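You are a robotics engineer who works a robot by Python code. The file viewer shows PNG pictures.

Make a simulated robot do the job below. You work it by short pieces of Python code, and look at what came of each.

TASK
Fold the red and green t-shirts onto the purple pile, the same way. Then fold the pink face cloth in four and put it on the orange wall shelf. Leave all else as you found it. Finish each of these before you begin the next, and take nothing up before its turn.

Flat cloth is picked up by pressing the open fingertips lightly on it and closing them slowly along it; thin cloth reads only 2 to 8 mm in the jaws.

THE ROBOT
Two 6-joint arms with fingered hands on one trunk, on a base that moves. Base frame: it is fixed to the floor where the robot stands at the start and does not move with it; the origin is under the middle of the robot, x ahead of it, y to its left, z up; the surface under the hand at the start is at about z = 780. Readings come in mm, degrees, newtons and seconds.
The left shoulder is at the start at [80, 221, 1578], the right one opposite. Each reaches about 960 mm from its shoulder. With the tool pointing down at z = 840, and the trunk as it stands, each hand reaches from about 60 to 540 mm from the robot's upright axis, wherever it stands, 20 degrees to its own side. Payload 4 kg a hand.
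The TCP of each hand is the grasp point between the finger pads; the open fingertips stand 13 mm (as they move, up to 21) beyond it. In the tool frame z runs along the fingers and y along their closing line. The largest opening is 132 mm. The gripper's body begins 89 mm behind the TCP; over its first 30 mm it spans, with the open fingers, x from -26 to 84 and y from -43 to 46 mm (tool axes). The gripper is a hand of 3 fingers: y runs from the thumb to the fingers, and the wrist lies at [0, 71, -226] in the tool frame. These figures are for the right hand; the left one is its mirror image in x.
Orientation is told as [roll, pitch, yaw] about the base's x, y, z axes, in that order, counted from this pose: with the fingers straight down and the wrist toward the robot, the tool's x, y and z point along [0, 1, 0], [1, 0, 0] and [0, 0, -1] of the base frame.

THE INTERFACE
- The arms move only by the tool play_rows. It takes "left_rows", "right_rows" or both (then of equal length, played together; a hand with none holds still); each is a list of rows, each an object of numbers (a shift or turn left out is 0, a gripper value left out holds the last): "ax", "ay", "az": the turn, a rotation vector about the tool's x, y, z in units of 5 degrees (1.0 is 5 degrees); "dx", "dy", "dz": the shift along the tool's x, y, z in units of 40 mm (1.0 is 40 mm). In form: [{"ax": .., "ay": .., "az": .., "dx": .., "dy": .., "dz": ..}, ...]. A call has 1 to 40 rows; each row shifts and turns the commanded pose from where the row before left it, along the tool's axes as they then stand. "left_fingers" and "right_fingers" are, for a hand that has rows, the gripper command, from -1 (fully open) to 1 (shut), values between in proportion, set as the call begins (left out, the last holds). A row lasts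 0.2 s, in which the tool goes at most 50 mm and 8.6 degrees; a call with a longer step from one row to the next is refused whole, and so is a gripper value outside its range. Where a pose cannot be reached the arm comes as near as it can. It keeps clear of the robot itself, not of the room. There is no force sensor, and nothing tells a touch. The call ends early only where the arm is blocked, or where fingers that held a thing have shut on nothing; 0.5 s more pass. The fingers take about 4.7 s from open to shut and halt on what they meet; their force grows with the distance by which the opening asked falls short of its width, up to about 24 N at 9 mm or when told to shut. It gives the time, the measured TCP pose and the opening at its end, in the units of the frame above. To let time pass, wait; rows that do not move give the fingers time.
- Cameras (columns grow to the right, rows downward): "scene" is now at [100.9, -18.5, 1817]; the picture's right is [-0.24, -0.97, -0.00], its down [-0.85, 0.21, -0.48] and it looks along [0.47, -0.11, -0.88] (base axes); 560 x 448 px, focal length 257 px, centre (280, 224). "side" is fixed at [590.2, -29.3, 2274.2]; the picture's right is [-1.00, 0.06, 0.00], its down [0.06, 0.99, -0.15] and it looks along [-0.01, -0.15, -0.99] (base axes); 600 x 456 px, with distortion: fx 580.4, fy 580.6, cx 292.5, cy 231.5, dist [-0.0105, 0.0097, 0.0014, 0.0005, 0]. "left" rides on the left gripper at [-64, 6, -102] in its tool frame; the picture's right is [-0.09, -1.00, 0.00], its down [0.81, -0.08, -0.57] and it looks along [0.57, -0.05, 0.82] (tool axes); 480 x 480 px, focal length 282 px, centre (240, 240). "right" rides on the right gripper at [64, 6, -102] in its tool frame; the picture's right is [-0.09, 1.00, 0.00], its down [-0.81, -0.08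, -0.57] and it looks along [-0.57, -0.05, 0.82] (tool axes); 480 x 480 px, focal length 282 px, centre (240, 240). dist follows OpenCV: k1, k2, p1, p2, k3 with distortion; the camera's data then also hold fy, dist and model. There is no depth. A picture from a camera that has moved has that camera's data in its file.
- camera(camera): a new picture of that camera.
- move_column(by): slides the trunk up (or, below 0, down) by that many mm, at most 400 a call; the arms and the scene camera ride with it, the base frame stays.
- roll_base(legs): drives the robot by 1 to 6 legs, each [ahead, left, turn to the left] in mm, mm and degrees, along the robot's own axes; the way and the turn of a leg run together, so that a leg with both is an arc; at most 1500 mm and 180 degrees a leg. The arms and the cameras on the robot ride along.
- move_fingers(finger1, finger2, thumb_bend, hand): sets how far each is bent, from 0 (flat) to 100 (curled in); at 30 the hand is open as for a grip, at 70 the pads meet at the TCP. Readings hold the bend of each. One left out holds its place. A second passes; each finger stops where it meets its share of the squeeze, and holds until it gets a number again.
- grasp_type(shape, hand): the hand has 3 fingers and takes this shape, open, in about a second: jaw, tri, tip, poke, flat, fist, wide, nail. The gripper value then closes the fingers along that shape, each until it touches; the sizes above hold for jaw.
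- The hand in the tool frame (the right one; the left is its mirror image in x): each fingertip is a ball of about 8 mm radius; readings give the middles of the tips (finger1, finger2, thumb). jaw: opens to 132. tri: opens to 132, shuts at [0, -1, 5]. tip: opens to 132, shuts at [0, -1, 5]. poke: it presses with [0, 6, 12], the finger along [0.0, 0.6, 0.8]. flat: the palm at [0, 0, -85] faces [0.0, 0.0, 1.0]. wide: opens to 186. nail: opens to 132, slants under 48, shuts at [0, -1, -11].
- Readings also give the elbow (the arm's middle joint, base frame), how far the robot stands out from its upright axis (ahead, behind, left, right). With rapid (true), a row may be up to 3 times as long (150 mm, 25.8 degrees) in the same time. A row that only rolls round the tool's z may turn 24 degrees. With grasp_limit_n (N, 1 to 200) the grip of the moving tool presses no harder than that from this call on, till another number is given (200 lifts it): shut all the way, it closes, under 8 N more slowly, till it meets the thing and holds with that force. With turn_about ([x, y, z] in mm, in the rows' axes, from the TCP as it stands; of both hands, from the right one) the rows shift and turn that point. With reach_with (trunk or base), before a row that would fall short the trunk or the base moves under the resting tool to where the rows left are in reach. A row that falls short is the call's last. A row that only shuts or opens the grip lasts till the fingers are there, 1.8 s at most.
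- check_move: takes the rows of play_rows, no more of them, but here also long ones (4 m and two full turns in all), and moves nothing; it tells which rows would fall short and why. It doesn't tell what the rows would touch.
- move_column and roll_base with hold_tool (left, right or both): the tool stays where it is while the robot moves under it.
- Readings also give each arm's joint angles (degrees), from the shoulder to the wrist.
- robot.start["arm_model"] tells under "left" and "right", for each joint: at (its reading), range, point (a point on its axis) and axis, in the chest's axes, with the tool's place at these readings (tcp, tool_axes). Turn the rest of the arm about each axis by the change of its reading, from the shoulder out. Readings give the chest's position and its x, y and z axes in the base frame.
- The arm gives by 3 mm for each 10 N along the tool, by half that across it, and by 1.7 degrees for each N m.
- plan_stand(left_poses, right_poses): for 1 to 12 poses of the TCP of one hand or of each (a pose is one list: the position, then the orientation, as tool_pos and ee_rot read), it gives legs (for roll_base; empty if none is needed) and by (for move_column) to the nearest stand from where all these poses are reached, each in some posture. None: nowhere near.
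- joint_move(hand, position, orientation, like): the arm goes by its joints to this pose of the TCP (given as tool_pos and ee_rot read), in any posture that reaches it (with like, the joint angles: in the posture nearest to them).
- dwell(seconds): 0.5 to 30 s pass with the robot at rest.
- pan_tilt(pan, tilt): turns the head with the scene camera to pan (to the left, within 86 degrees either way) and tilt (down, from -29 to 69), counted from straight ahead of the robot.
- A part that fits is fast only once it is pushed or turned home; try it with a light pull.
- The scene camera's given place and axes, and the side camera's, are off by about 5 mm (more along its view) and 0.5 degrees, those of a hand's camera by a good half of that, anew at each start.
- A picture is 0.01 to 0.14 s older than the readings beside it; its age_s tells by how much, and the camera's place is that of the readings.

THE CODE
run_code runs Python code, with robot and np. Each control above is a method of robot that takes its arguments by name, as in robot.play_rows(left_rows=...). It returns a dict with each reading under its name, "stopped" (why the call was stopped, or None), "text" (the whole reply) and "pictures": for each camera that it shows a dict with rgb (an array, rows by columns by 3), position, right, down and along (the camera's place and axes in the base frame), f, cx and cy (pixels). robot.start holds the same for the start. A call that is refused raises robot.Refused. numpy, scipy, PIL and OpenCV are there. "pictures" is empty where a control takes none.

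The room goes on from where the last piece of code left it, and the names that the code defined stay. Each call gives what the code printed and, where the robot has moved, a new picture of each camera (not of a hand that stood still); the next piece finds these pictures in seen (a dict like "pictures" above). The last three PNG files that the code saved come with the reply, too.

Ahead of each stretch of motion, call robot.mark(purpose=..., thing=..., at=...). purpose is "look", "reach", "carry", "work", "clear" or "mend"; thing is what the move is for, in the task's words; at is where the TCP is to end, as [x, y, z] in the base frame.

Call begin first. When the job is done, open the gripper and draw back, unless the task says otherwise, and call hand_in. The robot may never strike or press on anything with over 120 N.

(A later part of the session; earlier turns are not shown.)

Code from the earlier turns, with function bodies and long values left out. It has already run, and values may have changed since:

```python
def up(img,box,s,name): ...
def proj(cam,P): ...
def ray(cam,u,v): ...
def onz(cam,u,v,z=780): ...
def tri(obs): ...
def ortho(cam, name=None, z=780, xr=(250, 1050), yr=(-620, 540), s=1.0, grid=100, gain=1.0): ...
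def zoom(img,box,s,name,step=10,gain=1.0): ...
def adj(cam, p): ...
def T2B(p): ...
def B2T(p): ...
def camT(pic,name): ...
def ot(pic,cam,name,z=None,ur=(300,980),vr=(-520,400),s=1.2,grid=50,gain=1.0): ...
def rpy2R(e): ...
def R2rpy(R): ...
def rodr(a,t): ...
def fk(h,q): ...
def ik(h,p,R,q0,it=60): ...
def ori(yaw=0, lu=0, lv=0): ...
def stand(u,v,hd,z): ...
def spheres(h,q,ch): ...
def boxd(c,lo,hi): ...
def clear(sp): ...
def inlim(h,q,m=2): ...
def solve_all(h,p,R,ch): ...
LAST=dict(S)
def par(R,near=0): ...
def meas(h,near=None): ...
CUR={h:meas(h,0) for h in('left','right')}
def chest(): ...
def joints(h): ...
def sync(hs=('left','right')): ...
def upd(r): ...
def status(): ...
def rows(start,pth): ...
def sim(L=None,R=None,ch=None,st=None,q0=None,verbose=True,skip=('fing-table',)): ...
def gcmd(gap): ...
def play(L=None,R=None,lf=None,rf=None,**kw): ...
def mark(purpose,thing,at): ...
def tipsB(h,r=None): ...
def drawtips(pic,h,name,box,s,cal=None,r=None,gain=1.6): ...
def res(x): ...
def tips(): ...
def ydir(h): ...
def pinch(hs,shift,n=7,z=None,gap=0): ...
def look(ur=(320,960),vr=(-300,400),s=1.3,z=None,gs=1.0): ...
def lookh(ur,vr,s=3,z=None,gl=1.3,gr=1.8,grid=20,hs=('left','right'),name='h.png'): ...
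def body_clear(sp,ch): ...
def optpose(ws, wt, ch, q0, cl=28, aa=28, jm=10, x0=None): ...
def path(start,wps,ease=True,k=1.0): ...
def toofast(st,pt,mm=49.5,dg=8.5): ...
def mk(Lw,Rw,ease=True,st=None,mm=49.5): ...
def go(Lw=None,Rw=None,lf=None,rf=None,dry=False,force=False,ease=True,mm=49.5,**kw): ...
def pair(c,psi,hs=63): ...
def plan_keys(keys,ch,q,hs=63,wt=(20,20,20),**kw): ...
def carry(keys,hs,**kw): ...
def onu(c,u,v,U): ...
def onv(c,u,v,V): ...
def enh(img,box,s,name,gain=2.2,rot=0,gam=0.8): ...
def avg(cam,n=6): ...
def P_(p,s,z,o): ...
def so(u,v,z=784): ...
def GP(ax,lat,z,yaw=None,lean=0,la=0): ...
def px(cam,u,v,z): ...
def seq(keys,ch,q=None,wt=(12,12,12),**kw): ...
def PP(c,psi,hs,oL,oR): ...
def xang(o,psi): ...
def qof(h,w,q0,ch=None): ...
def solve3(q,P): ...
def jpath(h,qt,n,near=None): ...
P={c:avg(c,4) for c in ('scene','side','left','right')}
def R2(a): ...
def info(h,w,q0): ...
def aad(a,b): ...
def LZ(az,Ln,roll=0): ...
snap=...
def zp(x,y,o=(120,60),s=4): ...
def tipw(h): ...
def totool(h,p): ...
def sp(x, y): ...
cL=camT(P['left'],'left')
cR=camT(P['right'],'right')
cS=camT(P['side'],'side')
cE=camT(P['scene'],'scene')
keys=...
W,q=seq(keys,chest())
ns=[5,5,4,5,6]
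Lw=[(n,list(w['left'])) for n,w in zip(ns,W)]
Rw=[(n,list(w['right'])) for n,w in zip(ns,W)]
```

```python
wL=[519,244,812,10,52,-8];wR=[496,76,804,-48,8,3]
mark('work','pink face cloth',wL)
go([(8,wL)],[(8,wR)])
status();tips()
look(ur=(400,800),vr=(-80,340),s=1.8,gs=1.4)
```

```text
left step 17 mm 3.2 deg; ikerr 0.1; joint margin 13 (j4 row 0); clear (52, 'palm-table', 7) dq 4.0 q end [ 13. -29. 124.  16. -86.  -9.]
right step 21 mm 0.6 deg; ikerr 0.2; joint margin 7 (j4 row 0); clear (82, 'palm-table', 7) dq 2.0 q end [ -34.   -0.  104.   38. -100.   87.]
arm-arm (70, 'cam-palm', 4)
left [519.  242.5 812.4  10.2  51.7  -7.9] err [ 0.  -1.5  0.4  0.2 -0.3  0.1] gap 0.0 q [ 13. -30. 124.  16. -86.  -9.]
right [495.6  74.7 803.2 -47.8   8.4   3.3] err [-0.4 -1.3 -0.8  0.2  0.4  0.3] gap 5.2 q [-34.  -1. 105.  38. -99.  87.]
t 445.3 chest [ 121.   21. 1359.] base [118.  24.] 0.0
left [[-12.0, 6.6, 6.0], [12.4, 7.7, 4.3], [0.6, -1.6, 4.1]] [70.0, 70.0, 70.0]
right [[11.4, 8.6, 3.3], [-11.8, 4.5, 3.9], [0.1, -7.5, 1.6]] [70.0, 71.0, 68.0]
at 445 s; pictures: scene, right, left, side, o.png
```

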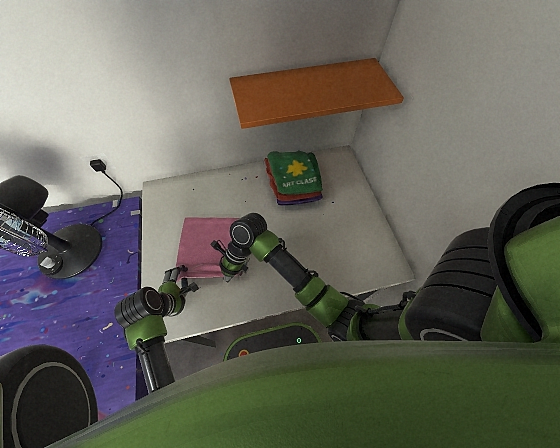

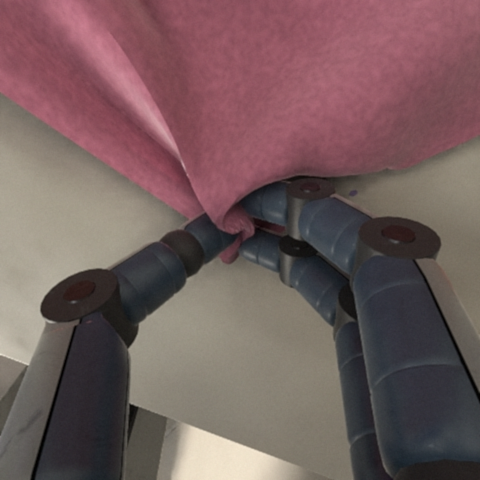

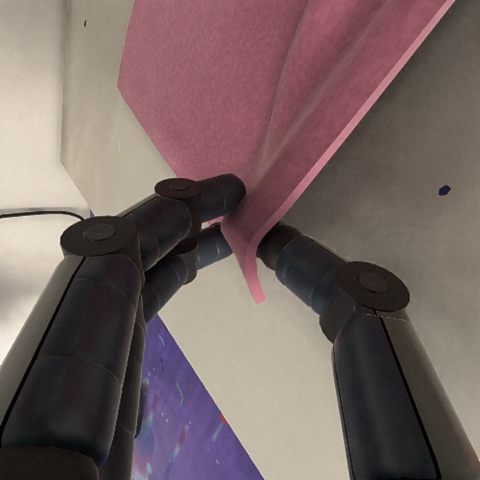

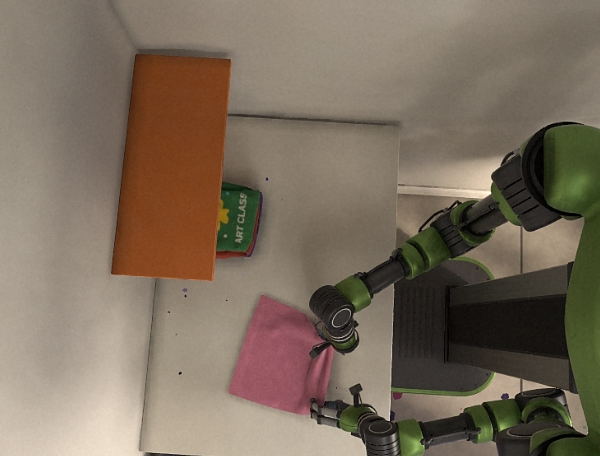

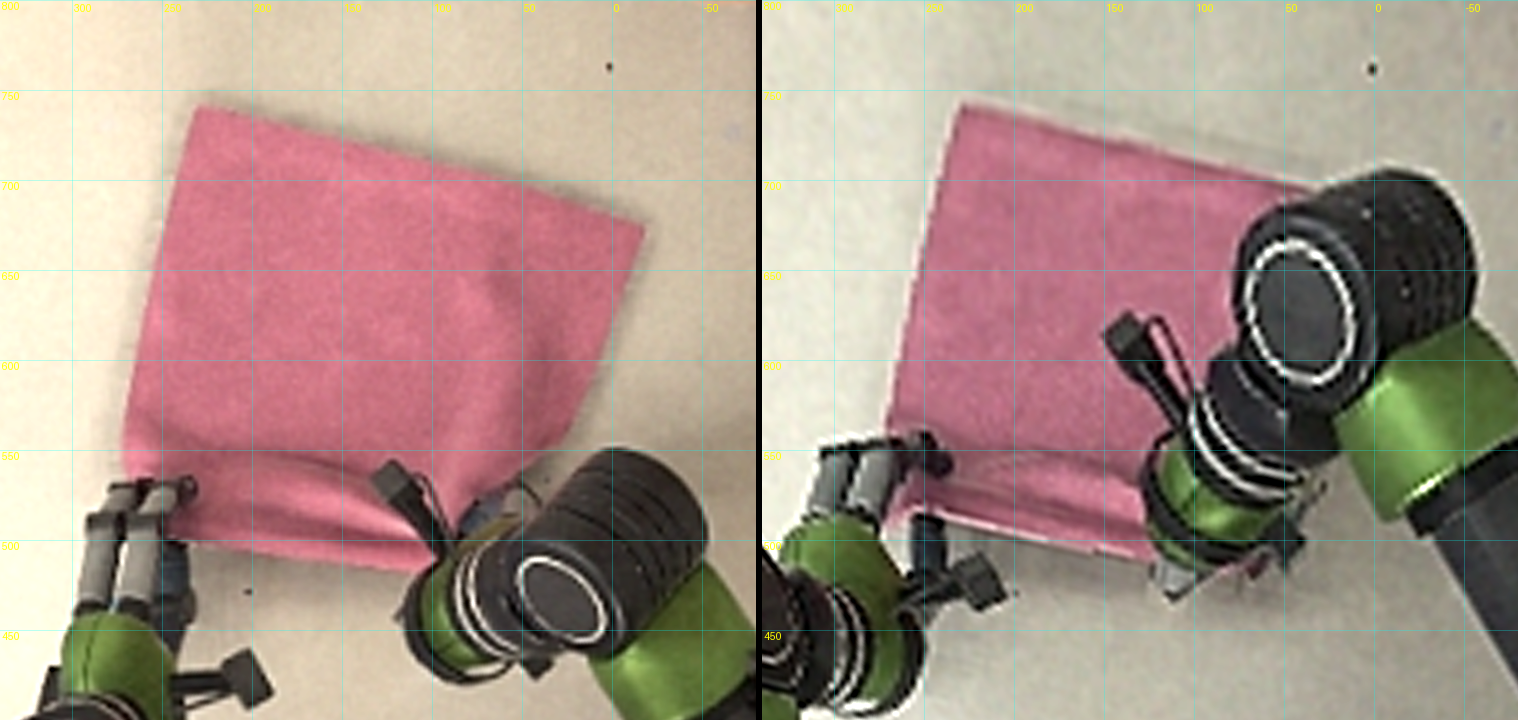

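```python
mark('clear','pink face cloth',[465,250,835])
go([(4,[519,244,811])],[(4,[494,73,802])],lf=gcmd(24),rf=gcmd(34))
snap(1);enh(P['right']['rgb'],(60,60,420,330),3,'s1.png',gain=1.6)
status()
```

```text
left step 0 mm 0.0 deg; ikerr 0.2; joint margin 23 (j2 row 0); clear (51, 'palm-table', 1) dq 0.0 q end [ 13. -29. 123.  16. -86.  -9.]
right step 1 mm 0.0 deg; ikerr 0.0; joint margin 15 (j4 row 0); clear (80, 'palm-table', 2) dq 0.0 q end [ -34.   -1.  104.   38. -100.   87.]
arm-arm (70, 'cam-palm', 0)
left [519.5 242.8 811.7  10.2  51.7  -7.9] err [ 0.5 -1.2  0.7  0.2 -0.3  0.1] gap 24.4 q [ 13. -30. 124.  16. -86.  -9.]
right [493.9  71.5 801.2 -47.7   8.4   3.3] err [-0.1 -1.5 -0.8  0.3  0.4  0.3] gap 34.8 q [ -34.   -1.  105.   38. -100.   86.]
t 447.3 chest [ 121.   21. 1359.] base [118.  24.] 0.0
at 447 s; pictures: scene, right, left, side, all.png, s1.png
```

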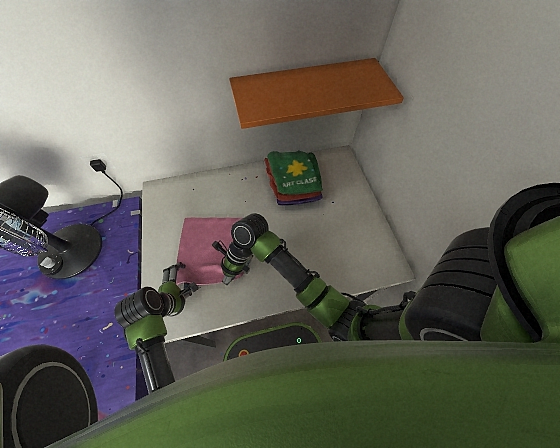

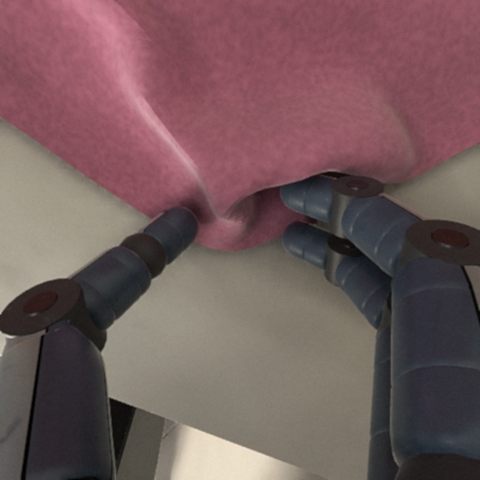

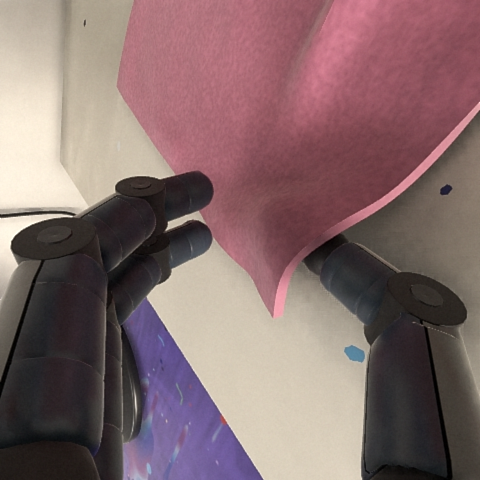

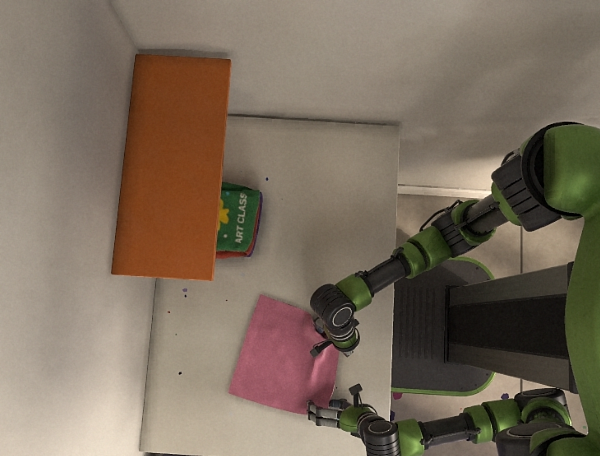

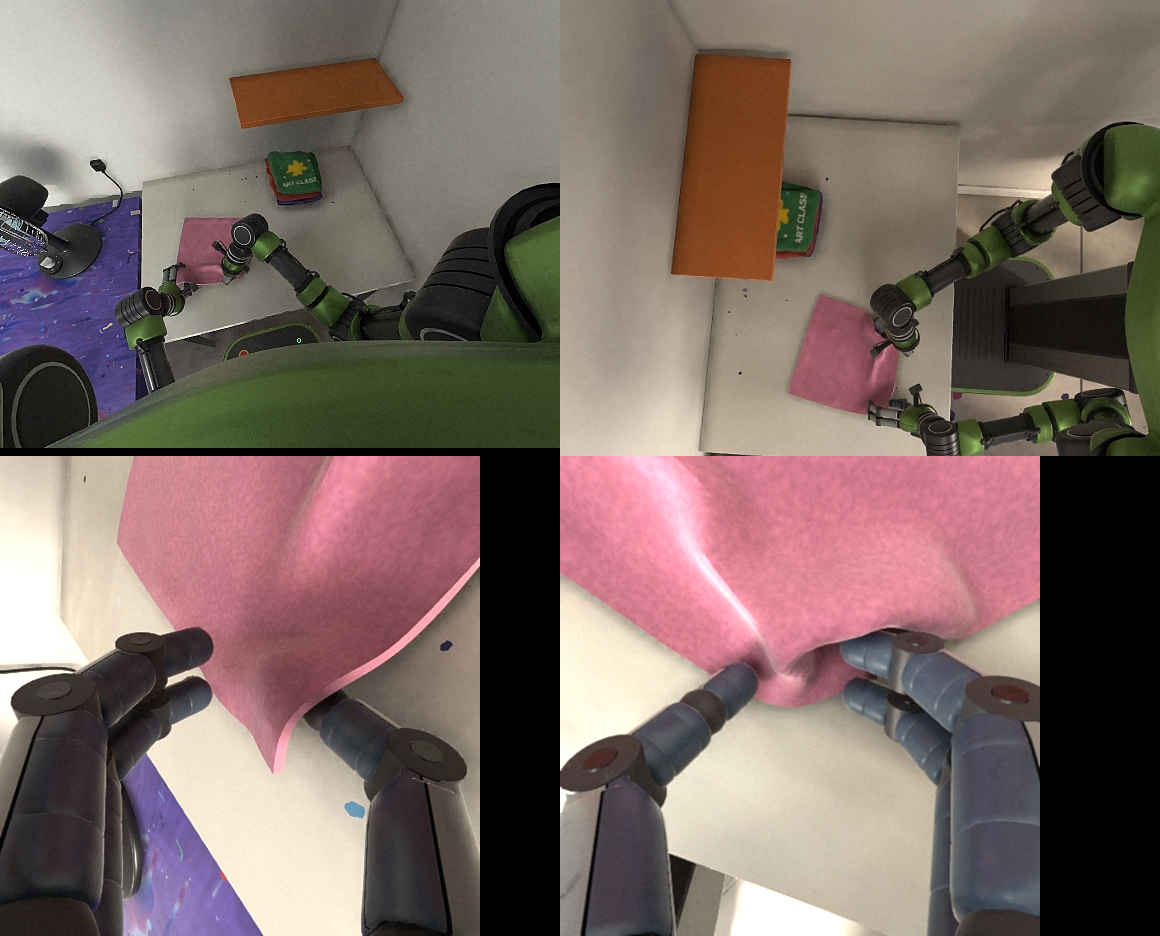

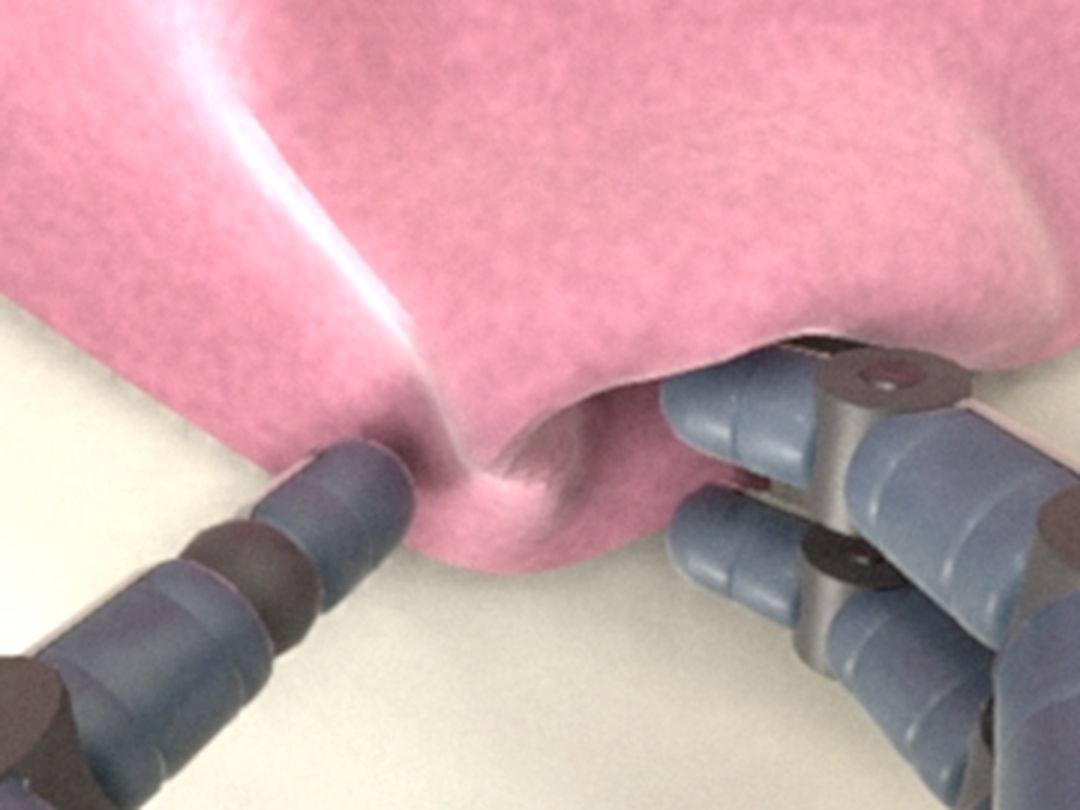

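```python
cR=camT(P['right'],'right');cL=camT(P['left'],'left')
for n,p in[('B',(770,487)),('edge',(510,572)),('e2',(280,475)),('e3',(0,295)),('peak',(480,470)),('r1',(1080,345)),('r2',(970,372)),('top',(820,330))]:
    print(n,[np.round(onz(cR,*zp(*p,(60,60),3),z)[:2]).tolist() for z in(785,800,815)])
print(np.round(tipw('right')),np.round(tipw('left')))
print('C',[np.round(onz(cL,277,317,z)).tolist() for z in(800,810,820)])
look(ur=(400,800),vr=(-80,340),s=1.8,gs=1.4)
```

```text
B [[512.0, 38.0], [514.0, 46.0], [516.0, 54.0]]
edge [[475.0, 63.0], [481.0, 68.0], [488.0, 73.0]]
e2 [[468.0, 102.0], [475.0, 102.0], [483.0, 103.0]]
e3 [[469.0, 147.0], [477.0, 142.0], [484.0, 136.0]]
peak [[487.0, 78.0], [492.0, 81.0], [497.0, 84.0]]
r1 [[557.0, 16.0], [553.0, 26.0], [550.0, 37.0]]
r2 [[544.0, 26.0], [542.0, 35.0], [540.0, 45.0]]
top [[535.0, 49.0], [534.0, 56.0], [533.0, 62.0]]
[[520.  61. 799.]
 [503.  45. 797.]
 [478.  91. 796.]] [[537. 235. 827.]
 [535. 259. 821.]
 [510. 237. 794.]]
C [[491.0, 274.0, 800.0], [487.0, 266.0, 810.0], [482.0, 257.0, 820.0]]
at 447 s; pictures: o.png
```

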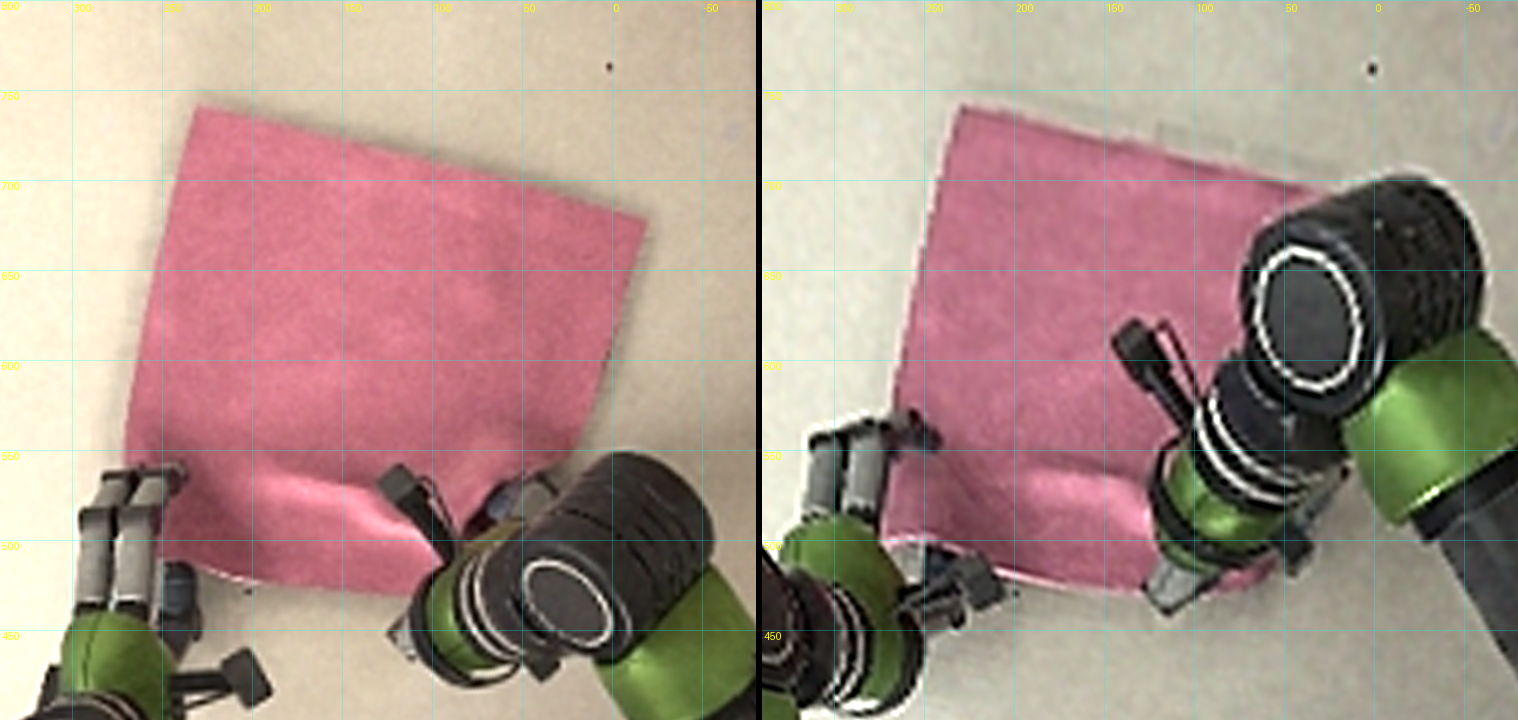

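```python
print(LAST['right_fingertips'])
Mt=np.mean(LAST['right_fingertips'][:2],0)
def FM(u,v,z,yaw,tilt):
    a=np.radians(yaw+180);o_=[yaw,tilt*np.cos(a),tilt*np.sin(a)]
    return [*(np.array([u,v,z])-ori(*o_)@Mt),*o_]
Rw=[(3,FM(510,60,794,-52,10)),(2,FM(510,60,790.3,-53,11)),(3,FM(490,48,790.3,-72,13)),(3,FM(469,44,790.3,-93,15)),(4,FM(449,45,790.3,-112,16))]
Lw=[(5,[500,247,810.5]),(5,[468,253,812]),(5,[462,256,850,20,48,-6])]
print(np.round([w for n,w in Rw],1))
go(Lw,Rw,dry=True)
```

```text
[[11.6, 25.0, 5.0], [-12.0, 25.4, 4.4], [0.6, -25.5, 4.3]]
[[ 495.4   79.   803.   -52.    -6.2    7.9]
 [ 495.8   79.2  799.7  -53.    -6.6    8.8]
 [ 482.9   70.4  800.5  -72.    -4.    12.4]
 [ 470.4   67.1  801.4  -93.     0.8   15. ]
 [ 457.8   66.2  801.8 -112.     6.    14.8]]
left step 11 mm 3.1 deg; ikerr 0.2; joint margin 13 (j2 row 14); clear (50, 'palm-table', 2) dq 4.0 q end [ 23. -36. 134.  21. -97.  -8.]
right step 7 mm 7.7 deg; ikerr 0.0; joint margin 11 (j4 row 2); clear (77, 'palm-table', 4) dq 7.0 q end [-34. -19. 117.  36. -52. 136.]
arm-arm (73, 'cam-fing', 0)
at 447 s; pictures: none, as the robot has not moved
```

```python
zt=789.3
Rw=[(3,FM(510,60,794,-52,10)),(2,FM(510,60,zt,-53,11)),(3,FM(490,48,zt,-72,13)),(3,FM(469,44,zt,-93,15)),(4,FM(449,45,zt,-112,16))]
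mark('work','near right corner of the pink face cloth',Rw[-1][1])
go(Lw,Rw)
status();tips()
look(ur=(380,780),vr=(-80,340),s=1.8,gs=1.4)
```

```text
left step 11 mm 3.1 deg; ikerr 0.2; joint margin 13 (j2 row 14); clear (50, 'palm-table', 2) dq 4.0 q end [ 23. -36. 134.  21. -97.  -8.]
right step 7 mm 7.7 deg; ikerr 0.0; joint margin 11 (j4 row 2); clear (76, 'palm-table', 4) dq 7.0 q end [-34. -19. 116.  36. -52. 136.]
arm-arm (73, 'cam-fing', 0)
left [519.1 243.1 811.5  10.2  51.7  -7.9] err [ 57.1 -12.9 -38.5  -9.8   3.7  -1.9] gap 24.4 q [ 14. -30. 124.  16. -86.  -9.]
right [494.8  75.8 802.  -50.2  -2.1   6.3] err [37.   9.6  1.2 61.8 -8.1 -8.5] gap 34.8 q [ -30.    3.   99.   47. -104.   90.]
t 448.2 chest [ 121.   21. 1359.] base [118.  24.] 0.0
left [[-12.3, 20.2, 5.3], [12.5, 20.4, 4.7], [-0.5, -21.0, 4.0]] [62.0, 63.0, 62.0]
right [[11.6, 25.0, 5.0], [-12.0, 25.4, 4.4], [0.6, -25.5, 4.3]] [60.0, 59.0, 60.0]
at 448 s; pictures: scene, right, side, o.png
```

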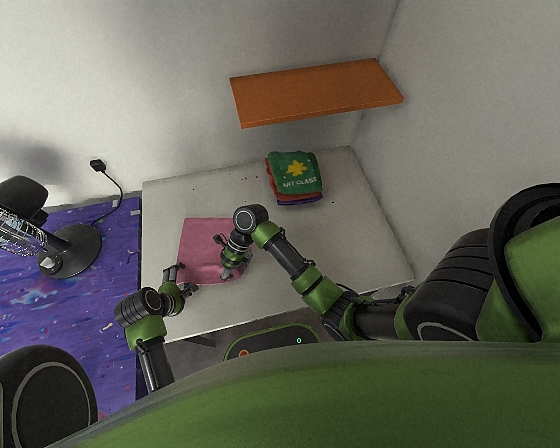

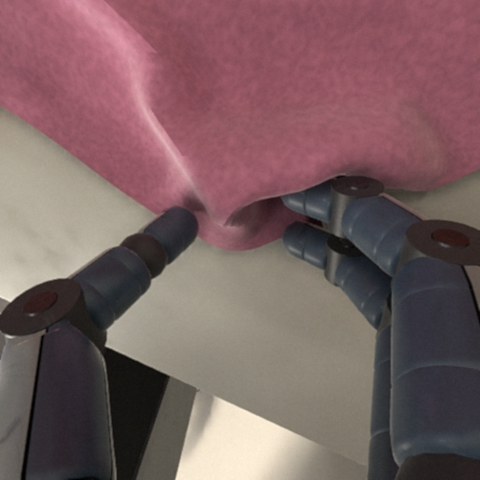

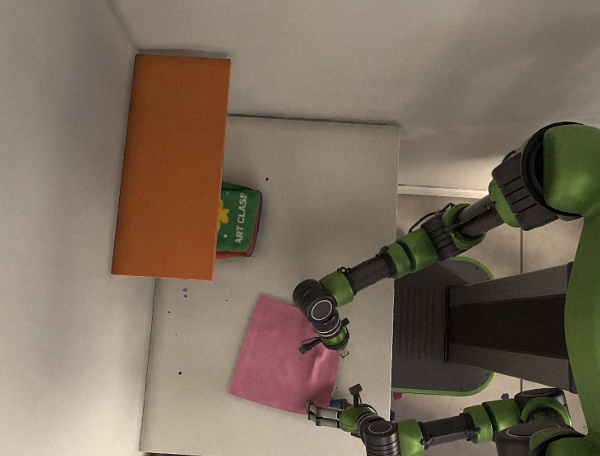

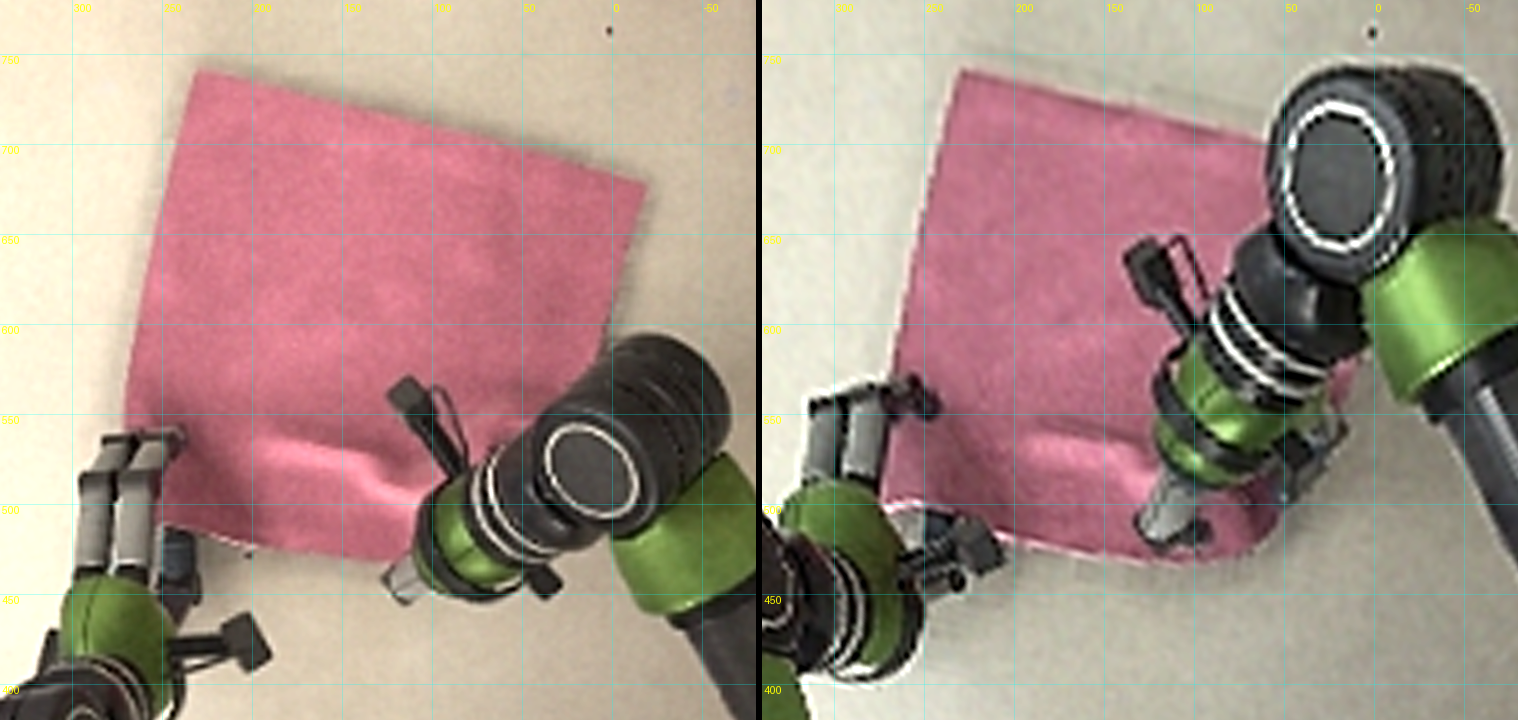

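```python
print({k:v for k,v in LAST.items() if 'short' in k or 'stop' in k or 'row' in k})
print(list(LAST))
sync()
Rw=[(2,FM(510,60,794,-52,10)),(2,FM(510,60,zt,-53,11)),(3,FM(490,48,zt,-72,13)),(3,FM(469,44,zt,-93,15)),(4,FM(449,45,zt,-112,16))]
Lw=[(4,[500,247,810.5]),(5,[468,253,812]),(5,[462,256,850,20,48,-6])]
L,R=mk(Lw,Rw)
print(robot.check_move(left_rows=rows(CUR['left'],L),right_rows=rows(CUR['right'],R))['text'])
```

```text
{'stopped': None, 'stopped in row 5 (left hand)': 'the held thing left the tool; the commanded pose is now the measured one'}
['stopped', 'text', 't', 'left_tool_pos', 'left_ee_rot', 'left_finger_gap', 'left_shape', 'left_bend', 'left_fingertips', 'left_joint angles', 'left_elbow', 'right_tool_pos', 'right_ee_rot', 'right_finger_gap', 'right_shape', 'right_bend', 'right_fingertips', 'right_joint angles', 'right_elbow', 'trunk travel left (down, up)', 'robot x, y, heading', 'stands out', 'chest position', 'chest axes', 'head pan, tilt', 'pictures', 'arm_model', "left joints allow a turn about the tool's z of", "right joints allow a turn about the tool's z of", 'left hand out of reach, approached as far as the arm can', 'stopped in row 5 (left hand)']
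left hand would fall short: row 2, 3, 4, 5, 6, 7, 8, 9, 10, 11, 12, 13 (row 2: the arm would meet the robot's body; short by 5.0 mm and 0.0 degrees; no clear posture reaches the last pose from here; it does with the base 71.0 mm ahead and 71.0 to the left; it does with the tool turned by [6.0, 13.0, 3.0] degrees about the base axes; with reach_with the robot looks for a place from which the rows are in reach)
left fingertips at the last pose, as now bent (base frame): [[507.0, 192.0, 864.0], [506.0, 214.0, 856.0], [478.0, 191.0, 833.0]]
right fingertips at the last pose, as now bent (base frame): [[462.0, -16.0, 789.0], [441.0, -5.0, 788.0], [475.0, 33.0, 804.0]]
at 448 s; pictures: scene, side
```

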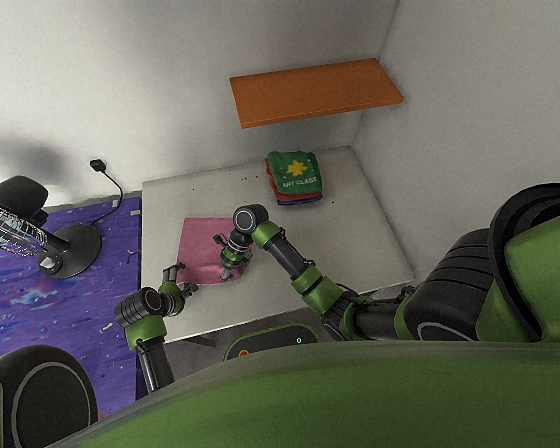

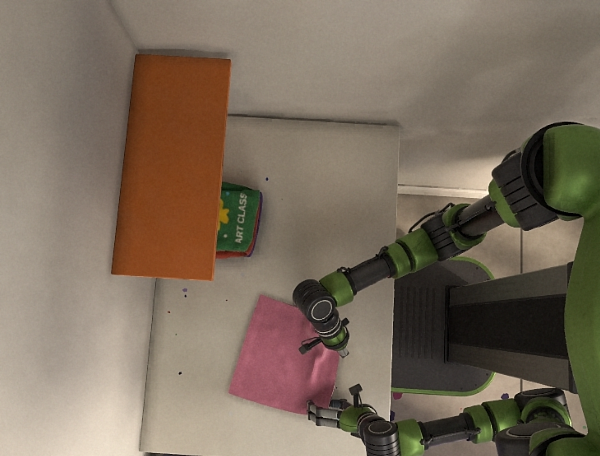

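```python
def chk(Lw,Rw):
    L,R=mk(Lw,Rw);a={}
    if L is not None:a['left_rows']=rows(CUR['left'],L)
    if R is not None:a['right_rows']=rows(CUR['right'],R)
    t=robot.check_move(**a)['text'];print('\n'.join(l for l in t.split('\n') if 'fingertips' not in l)[:700])
Lw=[(4,[508,256,810,15,44,-12]),(5,[482,282,810,24,34,-16]),(5,[472,305,845,36,30,-16])]
go(Lw,Rw,dry=True);chk(Lw,Rw)
```

```text
left step 12 mm 3.6 deg; ikerr 0.1; joint margin -16 (j4 row 13); clear (52, 'palm-table', 0) dq 5.0 q end [  37.  -16.  122.   33. -131.    4.]
right step 7 mm 7.7 deg; ikerr 0.0; joint margin 11 (j4 row 1); clear (76, 'palm-table', 3) dq 7.0 q end [-34. -19. 116.  36. -52. 136.]
arm-arm (75, 'cam-fing', 0)
left hand would fall short: row 2, 3, 4, 5, 6, 7, 8, 9, 10, 11, 12, 13, 14 (row 2: the arm would meet the robot's body; short by 4.0 mm and 3.0 degrees; the last pose is in reach with the trunk moved by 150.0 mm; with reach_with the robot looks for a place from which the rows are in reach)
at 448 s; pictures: scene, side
```

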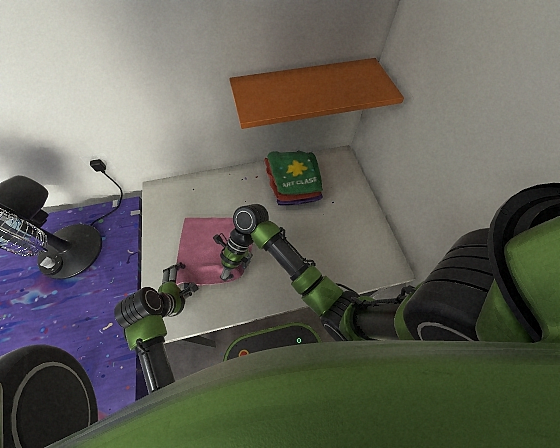

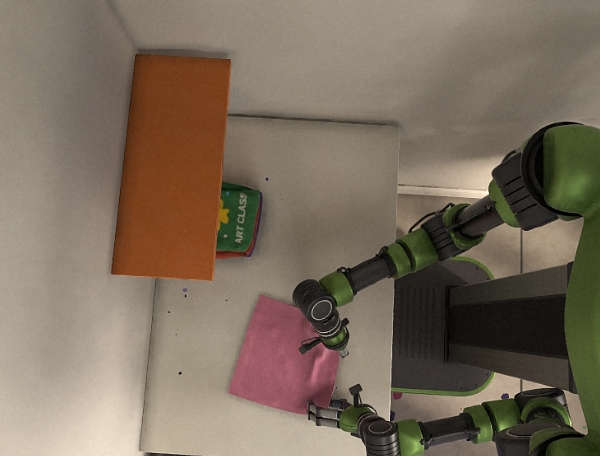

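```python
print(B2T(LAST['left_elbow']),np.round(joints('left')))
ch=chest()
def elb(h,q): return ch[0]+ch[1]@fk(h,q)[2][2]
for w in([485,266,811,12,41,0],[485,266,811,12,40,6],[478,272,812,15,37,6],[470,280,814,20,35,8],[485,285,850,30,38,8]):
    q,e=qof('left',w,joints('left'));print(w,np.round(q),np.round(elb('left',q)),np.round(min(body_clear(spheres('left',q,ch),ch))))
print(np.round(min(body_clear(spheres('left',joints('left'),ch),ch))))
Lw=[(4,[503,255,811,11,45,-1]),(5,[476,274,812,15,36,6]),(5,[480,290,850,32,37,8])]
go(Lw,Rw,dry=True);chk(Lw,Rw)
```

```text
[  51.4  204.8 1015. ] [ 14. -30. 124.  16. -86.  -9.]
[485, 266, 811, 12, 41, 0] [ 11. -29. 128.   8. -98.  -1.] [  52.  214. 1013.] 14.0
[485, 266, 811, 12, 40, 6] [  4. -29. 128.   2. -98.   8.] [  50.  233. 1012.] 32.0
[478, 272, 812, 15, 37, 6] [   6.  -28.  128.    4. -102.    8.] [  55.  227. 1010.] 26.0
[470, 280, 814, 20, 35, 8] [   8.  -28.  129.    5. -104.   11.] [  55.  222. 1011.] 22.0
[485, 285, 850, 30, 38, 8] [  13.  -27.  133.   12. -106.   16.] [  63.  212. 1008.] 12.0
7.0
left step 12 mm 4.6 deg; ikerr 0.2; joint margin 8 (j4 row 13); clear (53, 'palm-table', 0) dq 3.0 q end [  15.  -27.  134.   13. -107.   16.]
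right step 7 mm 7.7 deg; ikerr 0.0; joint margin 11 (j4 row 1); clear (76, 'palm-table', 3) dq 7.0 q end [-34. -19. 116.  36. -52. 136.]
arm-arm (73, 'cam-fing', 0)
left hand would fall short: row 13, 14 (row 13: the arm would meet the robot's body; short by 4.0 mm and 1.0 degrees; the last pose is in reach with the trunk moved by 200.0 mm; with reach_with the robot looks for a place from which the rows are in reach)
at 448 s; pictures: scene, side
```

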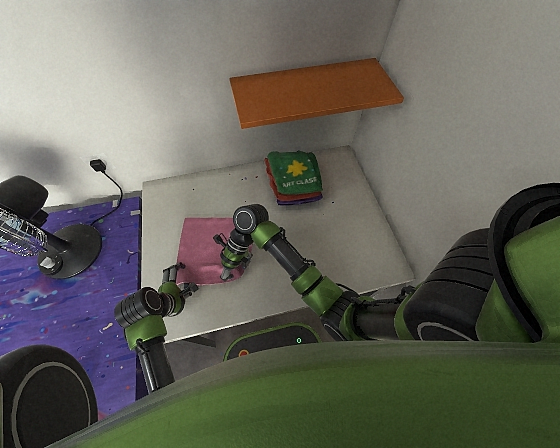

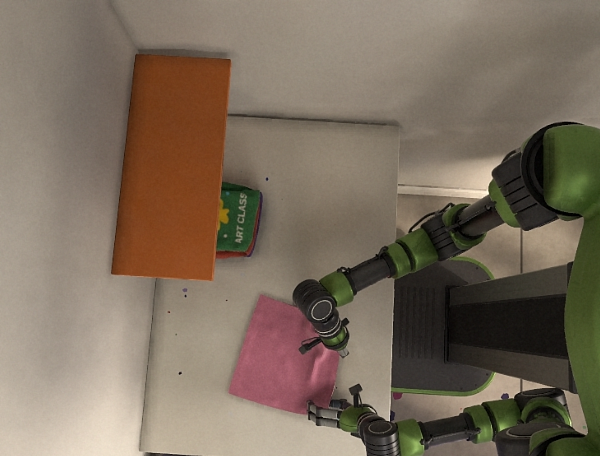

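```python
_play=play
def play(L=None,R=None,lf=None,rf=None,**kw):
    ok=_play(L,R,lf,rf,**kw)
    for h,pt in(('left',L),('right',R)):
        if pt is not None and np.linalg.norm(meas(h)[:3]-CUR[h][:3])>8:
            print('SHORT',h,np.round(meas(h)-CUR[h]));sync([k for k,p in(('left',L),('right',R)) if p is not None]);return False
    return ok
Lw=[(4,[503,255,811,11,45,-1]),(5,[476,274,812,15,36,7]),(5,[482,284,850,30,37,14])]
chk(Lw,Rw)
mark('work','near right corner of the pink face cloth',Rw[-1][1])
go(Lw,Rw)
status();tips()
look(ur=(380,780),vr=(-80,340),s=1.8,gs=1.4)
```

```text
every row is in reach
left step 12 mm 4.0 deg; ikerr 0.1; joint margin 10 (j4 row 13); clear (53, 'palm-table', 0) dq 4.0 q end [   6.  -28.  134.    6. -105.   24.]
right step 7 mm 7.7 deg; ikerr 0.0; joint margin 11 (j4 row 1); clear (76, 'palm-table', 3) dq 7.0 q end [-34. -19. 116.  36. -52. 136.]
arm-arm (73, 'cam-fing', 0)
left [481.6 283.7 849.2  29.6  37.2  13.8] err [-0.4 -0.3 -0.8 -0.4  0.2 -0.2] gap 24.4 q [   6.  -28.  134.    6. -104.   22.]
right [ 457.5   66.5  802.8 -112.3    6.    14.9] err [-0.3  0.3  2.  -0.3  0.   0.1] gap 34.4 q [-35. -20. 117.  35. -52. 137.]
t 452.3 chest [ 120.   20. 1359.] base [118.  24.] 0.0
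left [[-12.3, 20.2, 5.3], [12.5, 20.4, 4.7], [-0.5, -21.0, 4.0]] [62.0, 63.0, 62.0]
right [[11.6, 25.0, 5.0], [-12.3, 25.3, 5.1], [0.6, -25.5, 4.3]] [59.0, 60.0, 60.0]
at 452 s; pictures: scene, right, left, side, o.png
```

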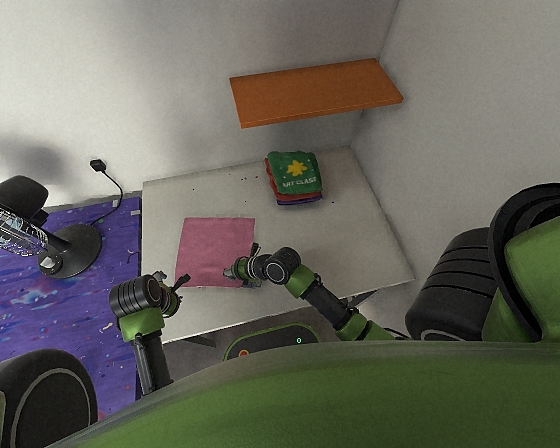

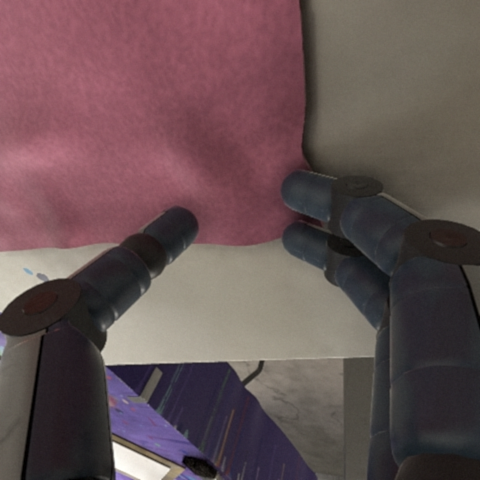

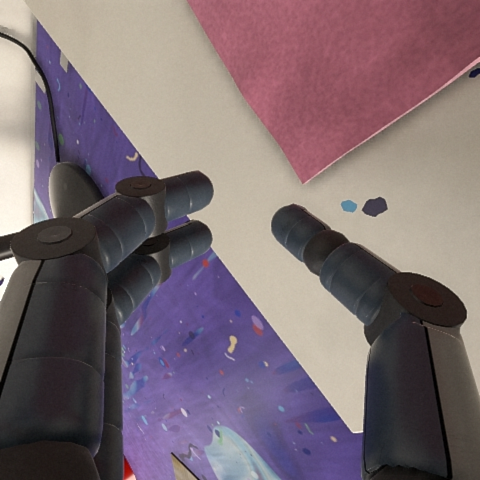

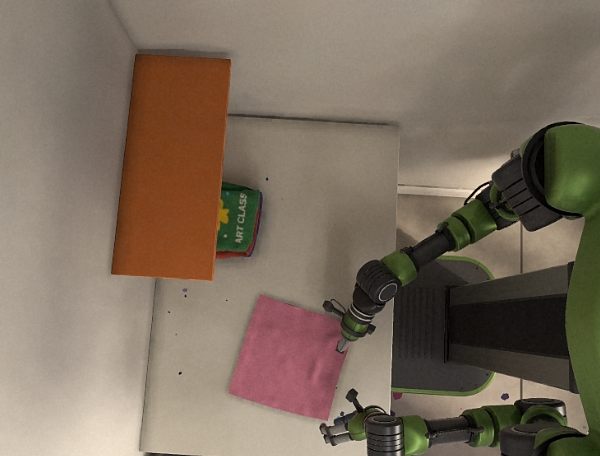

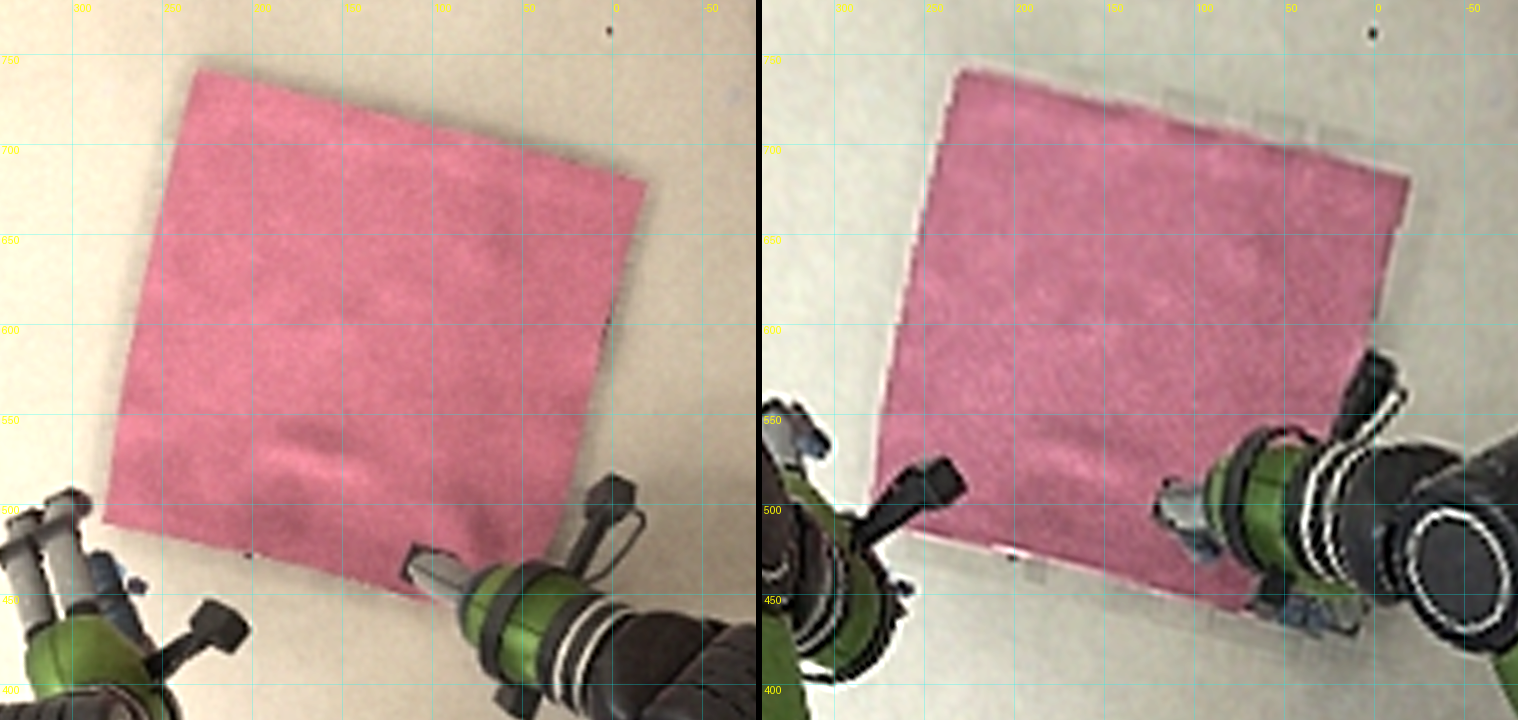

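```python
import cv2
def pinkmask(rgb):
    f=rgb.astype(float);r,g,b=f[...,0],f[...,1],f[...,2]
    return (r>1.28*g)&(b>0.98*g)&(r>60)
def outline(cam,z=785,n=6):
    p=avg(cam,n);c=camT(p,cam);big=cv2.resize(p['rgb'],None,fx=4,fy=4,interpolation=cv2.INTER_CUBIC)
    cs,_=cv2.findContours(pinkmask(big).astype('u1'),cv2.RETR_EXTERNAL,cv2.CHAIN_APPROX_NONE)
    k=max(cs,key=cv2.contourArea)[:,0,:]/4-.375
    return np.array([onz(c,x,y,z)[:2] for x,y in k])
for cam in('side','scene'):
    k=outline(cam);(cx,cy),(w,h),an=cv2.minAreaRect(k.astype('f4'));print(cam,np.round([cx,cy,w,h,an],1))
    an=-12.7;a=R2(an)@[1,0];l=R2(an)@[0,1]
    for sa,sl in((1,1),(1,-1),(-1,1),(-1,-1)):print(np.round(k[np.argmax(k@(sa*a+sl*l))]),end=' ')
    print()
cR=camT(avg('right'),'right');cL=camT(avg('left'),'left')
print(onz(cL,304,183,785),[np.round(onz(cR,*p,785)[:2]) for p in[(300,0),(304,150),(0,250),(100,243),(260,243)]])
```

```text
side [586.9 136.6 259.8 258.6  76.3]
[741. 229.] [678. -16.] [490. 281.] [468.  40.] 
scene [588.7 136.3 259.  258.7  75.7]
[740. 228.] [679. -19.] [499. 278.] [441.  70.] 
[488.7 280.8 785. ] [array([515.,  20.]), array([472.,  34.]), array([488., 275.]), array([465., 172.]), array([436.,  71.])]
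at 452 s; pictures: none, as the robot has not moved
```

```python
AN=-13.0;PC=np.array([585.5,133.]);pa=R2(AN)@[1,0];pl=R2(AN)@[0,1]
def CF(s,l,z,yaw,la=0,ll=0):
    p=PC+pa*s+pl*l;ln=pa*la+pl*ll;return [p[0],p[1],z,yaw+AN,ln[0],ln[1]]
print([np.round(CF(s,l,0,0)[:2]) for s,l in((128.5,128.5),(128.5,-128.5),(-128.5,128.5),(-128.5,-128.5))])
ch=chest()
qL=joints('left');qR=joints('right')
for s,hs,z,la in[(107,93,830,0),(107,93,794,0),(100,78,830,5),(65,78,870,18),(0,78,890,30),(-55,78,865,42),(-90,78,825,50)]:
  for h,sg in(('left',1),('right',-1)):
    w=CF(s,sg*hs,z,sg*90,la);q0=qL if h=='left' else qR
    q,e=qof(h,w,q0)
    if h=='left':qL=q
    else:qR=q
    sp_=spheres(h,q,ch);print(h[0],np.round(w),np.round(q),round(e,1),'body',round(min(body_clear(sp_,ch))),end=' | ')
  print()
```

```text
[array([740., 229.]), array([682., -21.]), array([489., 287.]), array([431.,  37.])]
l [711. 200. 830.  77.   0.   0.] [   3.   24.   76.   40. -108.   84.] 0.0 body 158 | r [ 669.   18.  830. -103.    0.    0.] [-18.  16.  88.  34. -82. 123.] 0.0 body 132 | 
l [711. 200. 794.  77.   0.   0.] [   3.   24.   70.   39. -103.   80.] 0.0 body 158 | r [ 669.   18.  794. -103.    0.    0.] [-18.  15.  83.  34. -77. 120.] 0.0 body 134 | 
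l [700. 187. 830.  77.   5.  -1.] [   2.   19.   83.   41. -105.   84.] 0.1 body 150 | r [ 665.   35.  830. -103.    5.   -1.] [-21.  14.  91.  30. -78. 123.] 0.0 body 122 | 
l [666. 194. 870.  77.  18.  -4.] [   5.    8.  104.   45. -104.   80.] 0.0 body 133 | r [ 631.   42.  870. -103.   18.   -4.] [-28.   4. 108.  20. -74. 126.] 0.0 body 96 | 
l [603. 209. 890.  77.  29.  -7.] [  11.   -7.  121.   49. -101.   70.] 0.0 body 101 | r [ 568.   57.  890. -103.   29.   -7.] [-41.  -6. 120.   4. -65. 133.] 0.0 body 71 | 
l [549. 221. 865.  77.  41.  -9.] [ 20. -22. 124.  55. -93.  49.] 0.0 body 16 | r [ 514.   69.  865. -103.   41.   -9.] [-56. -15. 119. -19. -51. 148.] 0.0 body 76 | 
l [515. 229. 825.  77.  49. -11.] [ 29. -29. 118.  60. -90.  27.] 0.0 body -31 | r [ 480.   77.  825. -103.   49.  -11.] [-68. -18. 111. -42. -45. 169.] 0.0 body 101 |
at 452 s; pictures: none, as the robot has not moved
```

```python
q={'left':qof('left',CF(107,93,830,90),np.array([3,24,76,40,-108,84.]))[0],'right':np.array([-18,16,88,34,-82,123.])}
keys=[(CF(s,78,z,90,la,lL),CF(s,-78,z,yR,la,lR)) for s,z,la,lL,lR,yR in[(100,830,5,0,0,-90),(65,870,18,3,0,-90),(0,890,30,8,0,-88),(-55,865,42,12,0,-85),(-90,825,50,15,0,-80)]]
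W,q2=seq(keys,ch,q=q)
for w in W[-2:]:
    for h in w:
        qq=qof(h,w[h],q2[h])[0];print(h,round(min(body_clear(spheres(h,qq,ch),ch))),np.round(elb(h,qq)))
```

```text
[700. 187. 830.  77.   5.  -1.] [ 665.   35.  830. -103.    5.   -1.] 0.0 [   2.   19.   83.   41. -105.   84.] [-21.  14.  91.  30. -78. 123.]
[666. 194. 870.  77.  18.  -1.] [ 631.   42.  870. -103.   18.   -4.] 0.0 [   3.    7.  105.   42. -104.   80.] [-28.   4. 108.  20. -74. 126.]
[603. 209. 890.  77.  31.   1.] [ 568.   57.  890. -101.   29.   -7.] 0.0 [  6.  -9. 124.  40. -97.  72.] [-40.  -6. 120.   6. -67. 131.]
[549. 221. 865.  77.  44.   2.] [514.  69. 865. -98.  41.  -9.] 0.0 [ 11. -26. 128.  42. -81.  52.] [-56. -15. 119. -15. -54. 141.]
[515. 229. 825.  76.  51.   7.] [480.  77. 825. -93.  49. -11.] 0.0 [ 11. -36. 124.  43. -64.  37.] [-66. -17. 112. -32. -48. 152.]
left 19 [  68.  218. 1006.]
right 74 [ 164. -248.  988.]
left 8 [  12.  208. 1032.]
right 97 [ 167. -269.  991.]
at 452 s; pictures: none, as the robot has not moved
```

```python
eL=CF(108,93,812,90);eR=CF(108,-93,812,-90)
Lw=[(3,[500,275,856,42,35,9]),(6,[620,232,850,68,20,0]),(6,eL)]
Rw=[(3,[465,64,835,-110,6,12]),(6,[580,36,850,-106,3,5]),(6,eR)]
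go(Lw,Rw,dry=True);chk(Lw,Rw)
```

```text
left step 25 mm 6.3 deg; ikerr 0.2; joint margin 5 (j4 row 5); clear (91, 'palm-table', 14) dq 8.0 q end [   3.   24.   73.   40. -106.   82.]
right step 25 mm 1.6 deg; ikerr 0.1; joint margin 26 (j2 row 2); clear (70, 'fing-pile', 14) dq 5.0 q end [-18.  16.  85.  34. -80. 121.]
arm-arm (84, 'fing-fing', 14)
every row is in reach
at 452 s; pictures: scene, side
```

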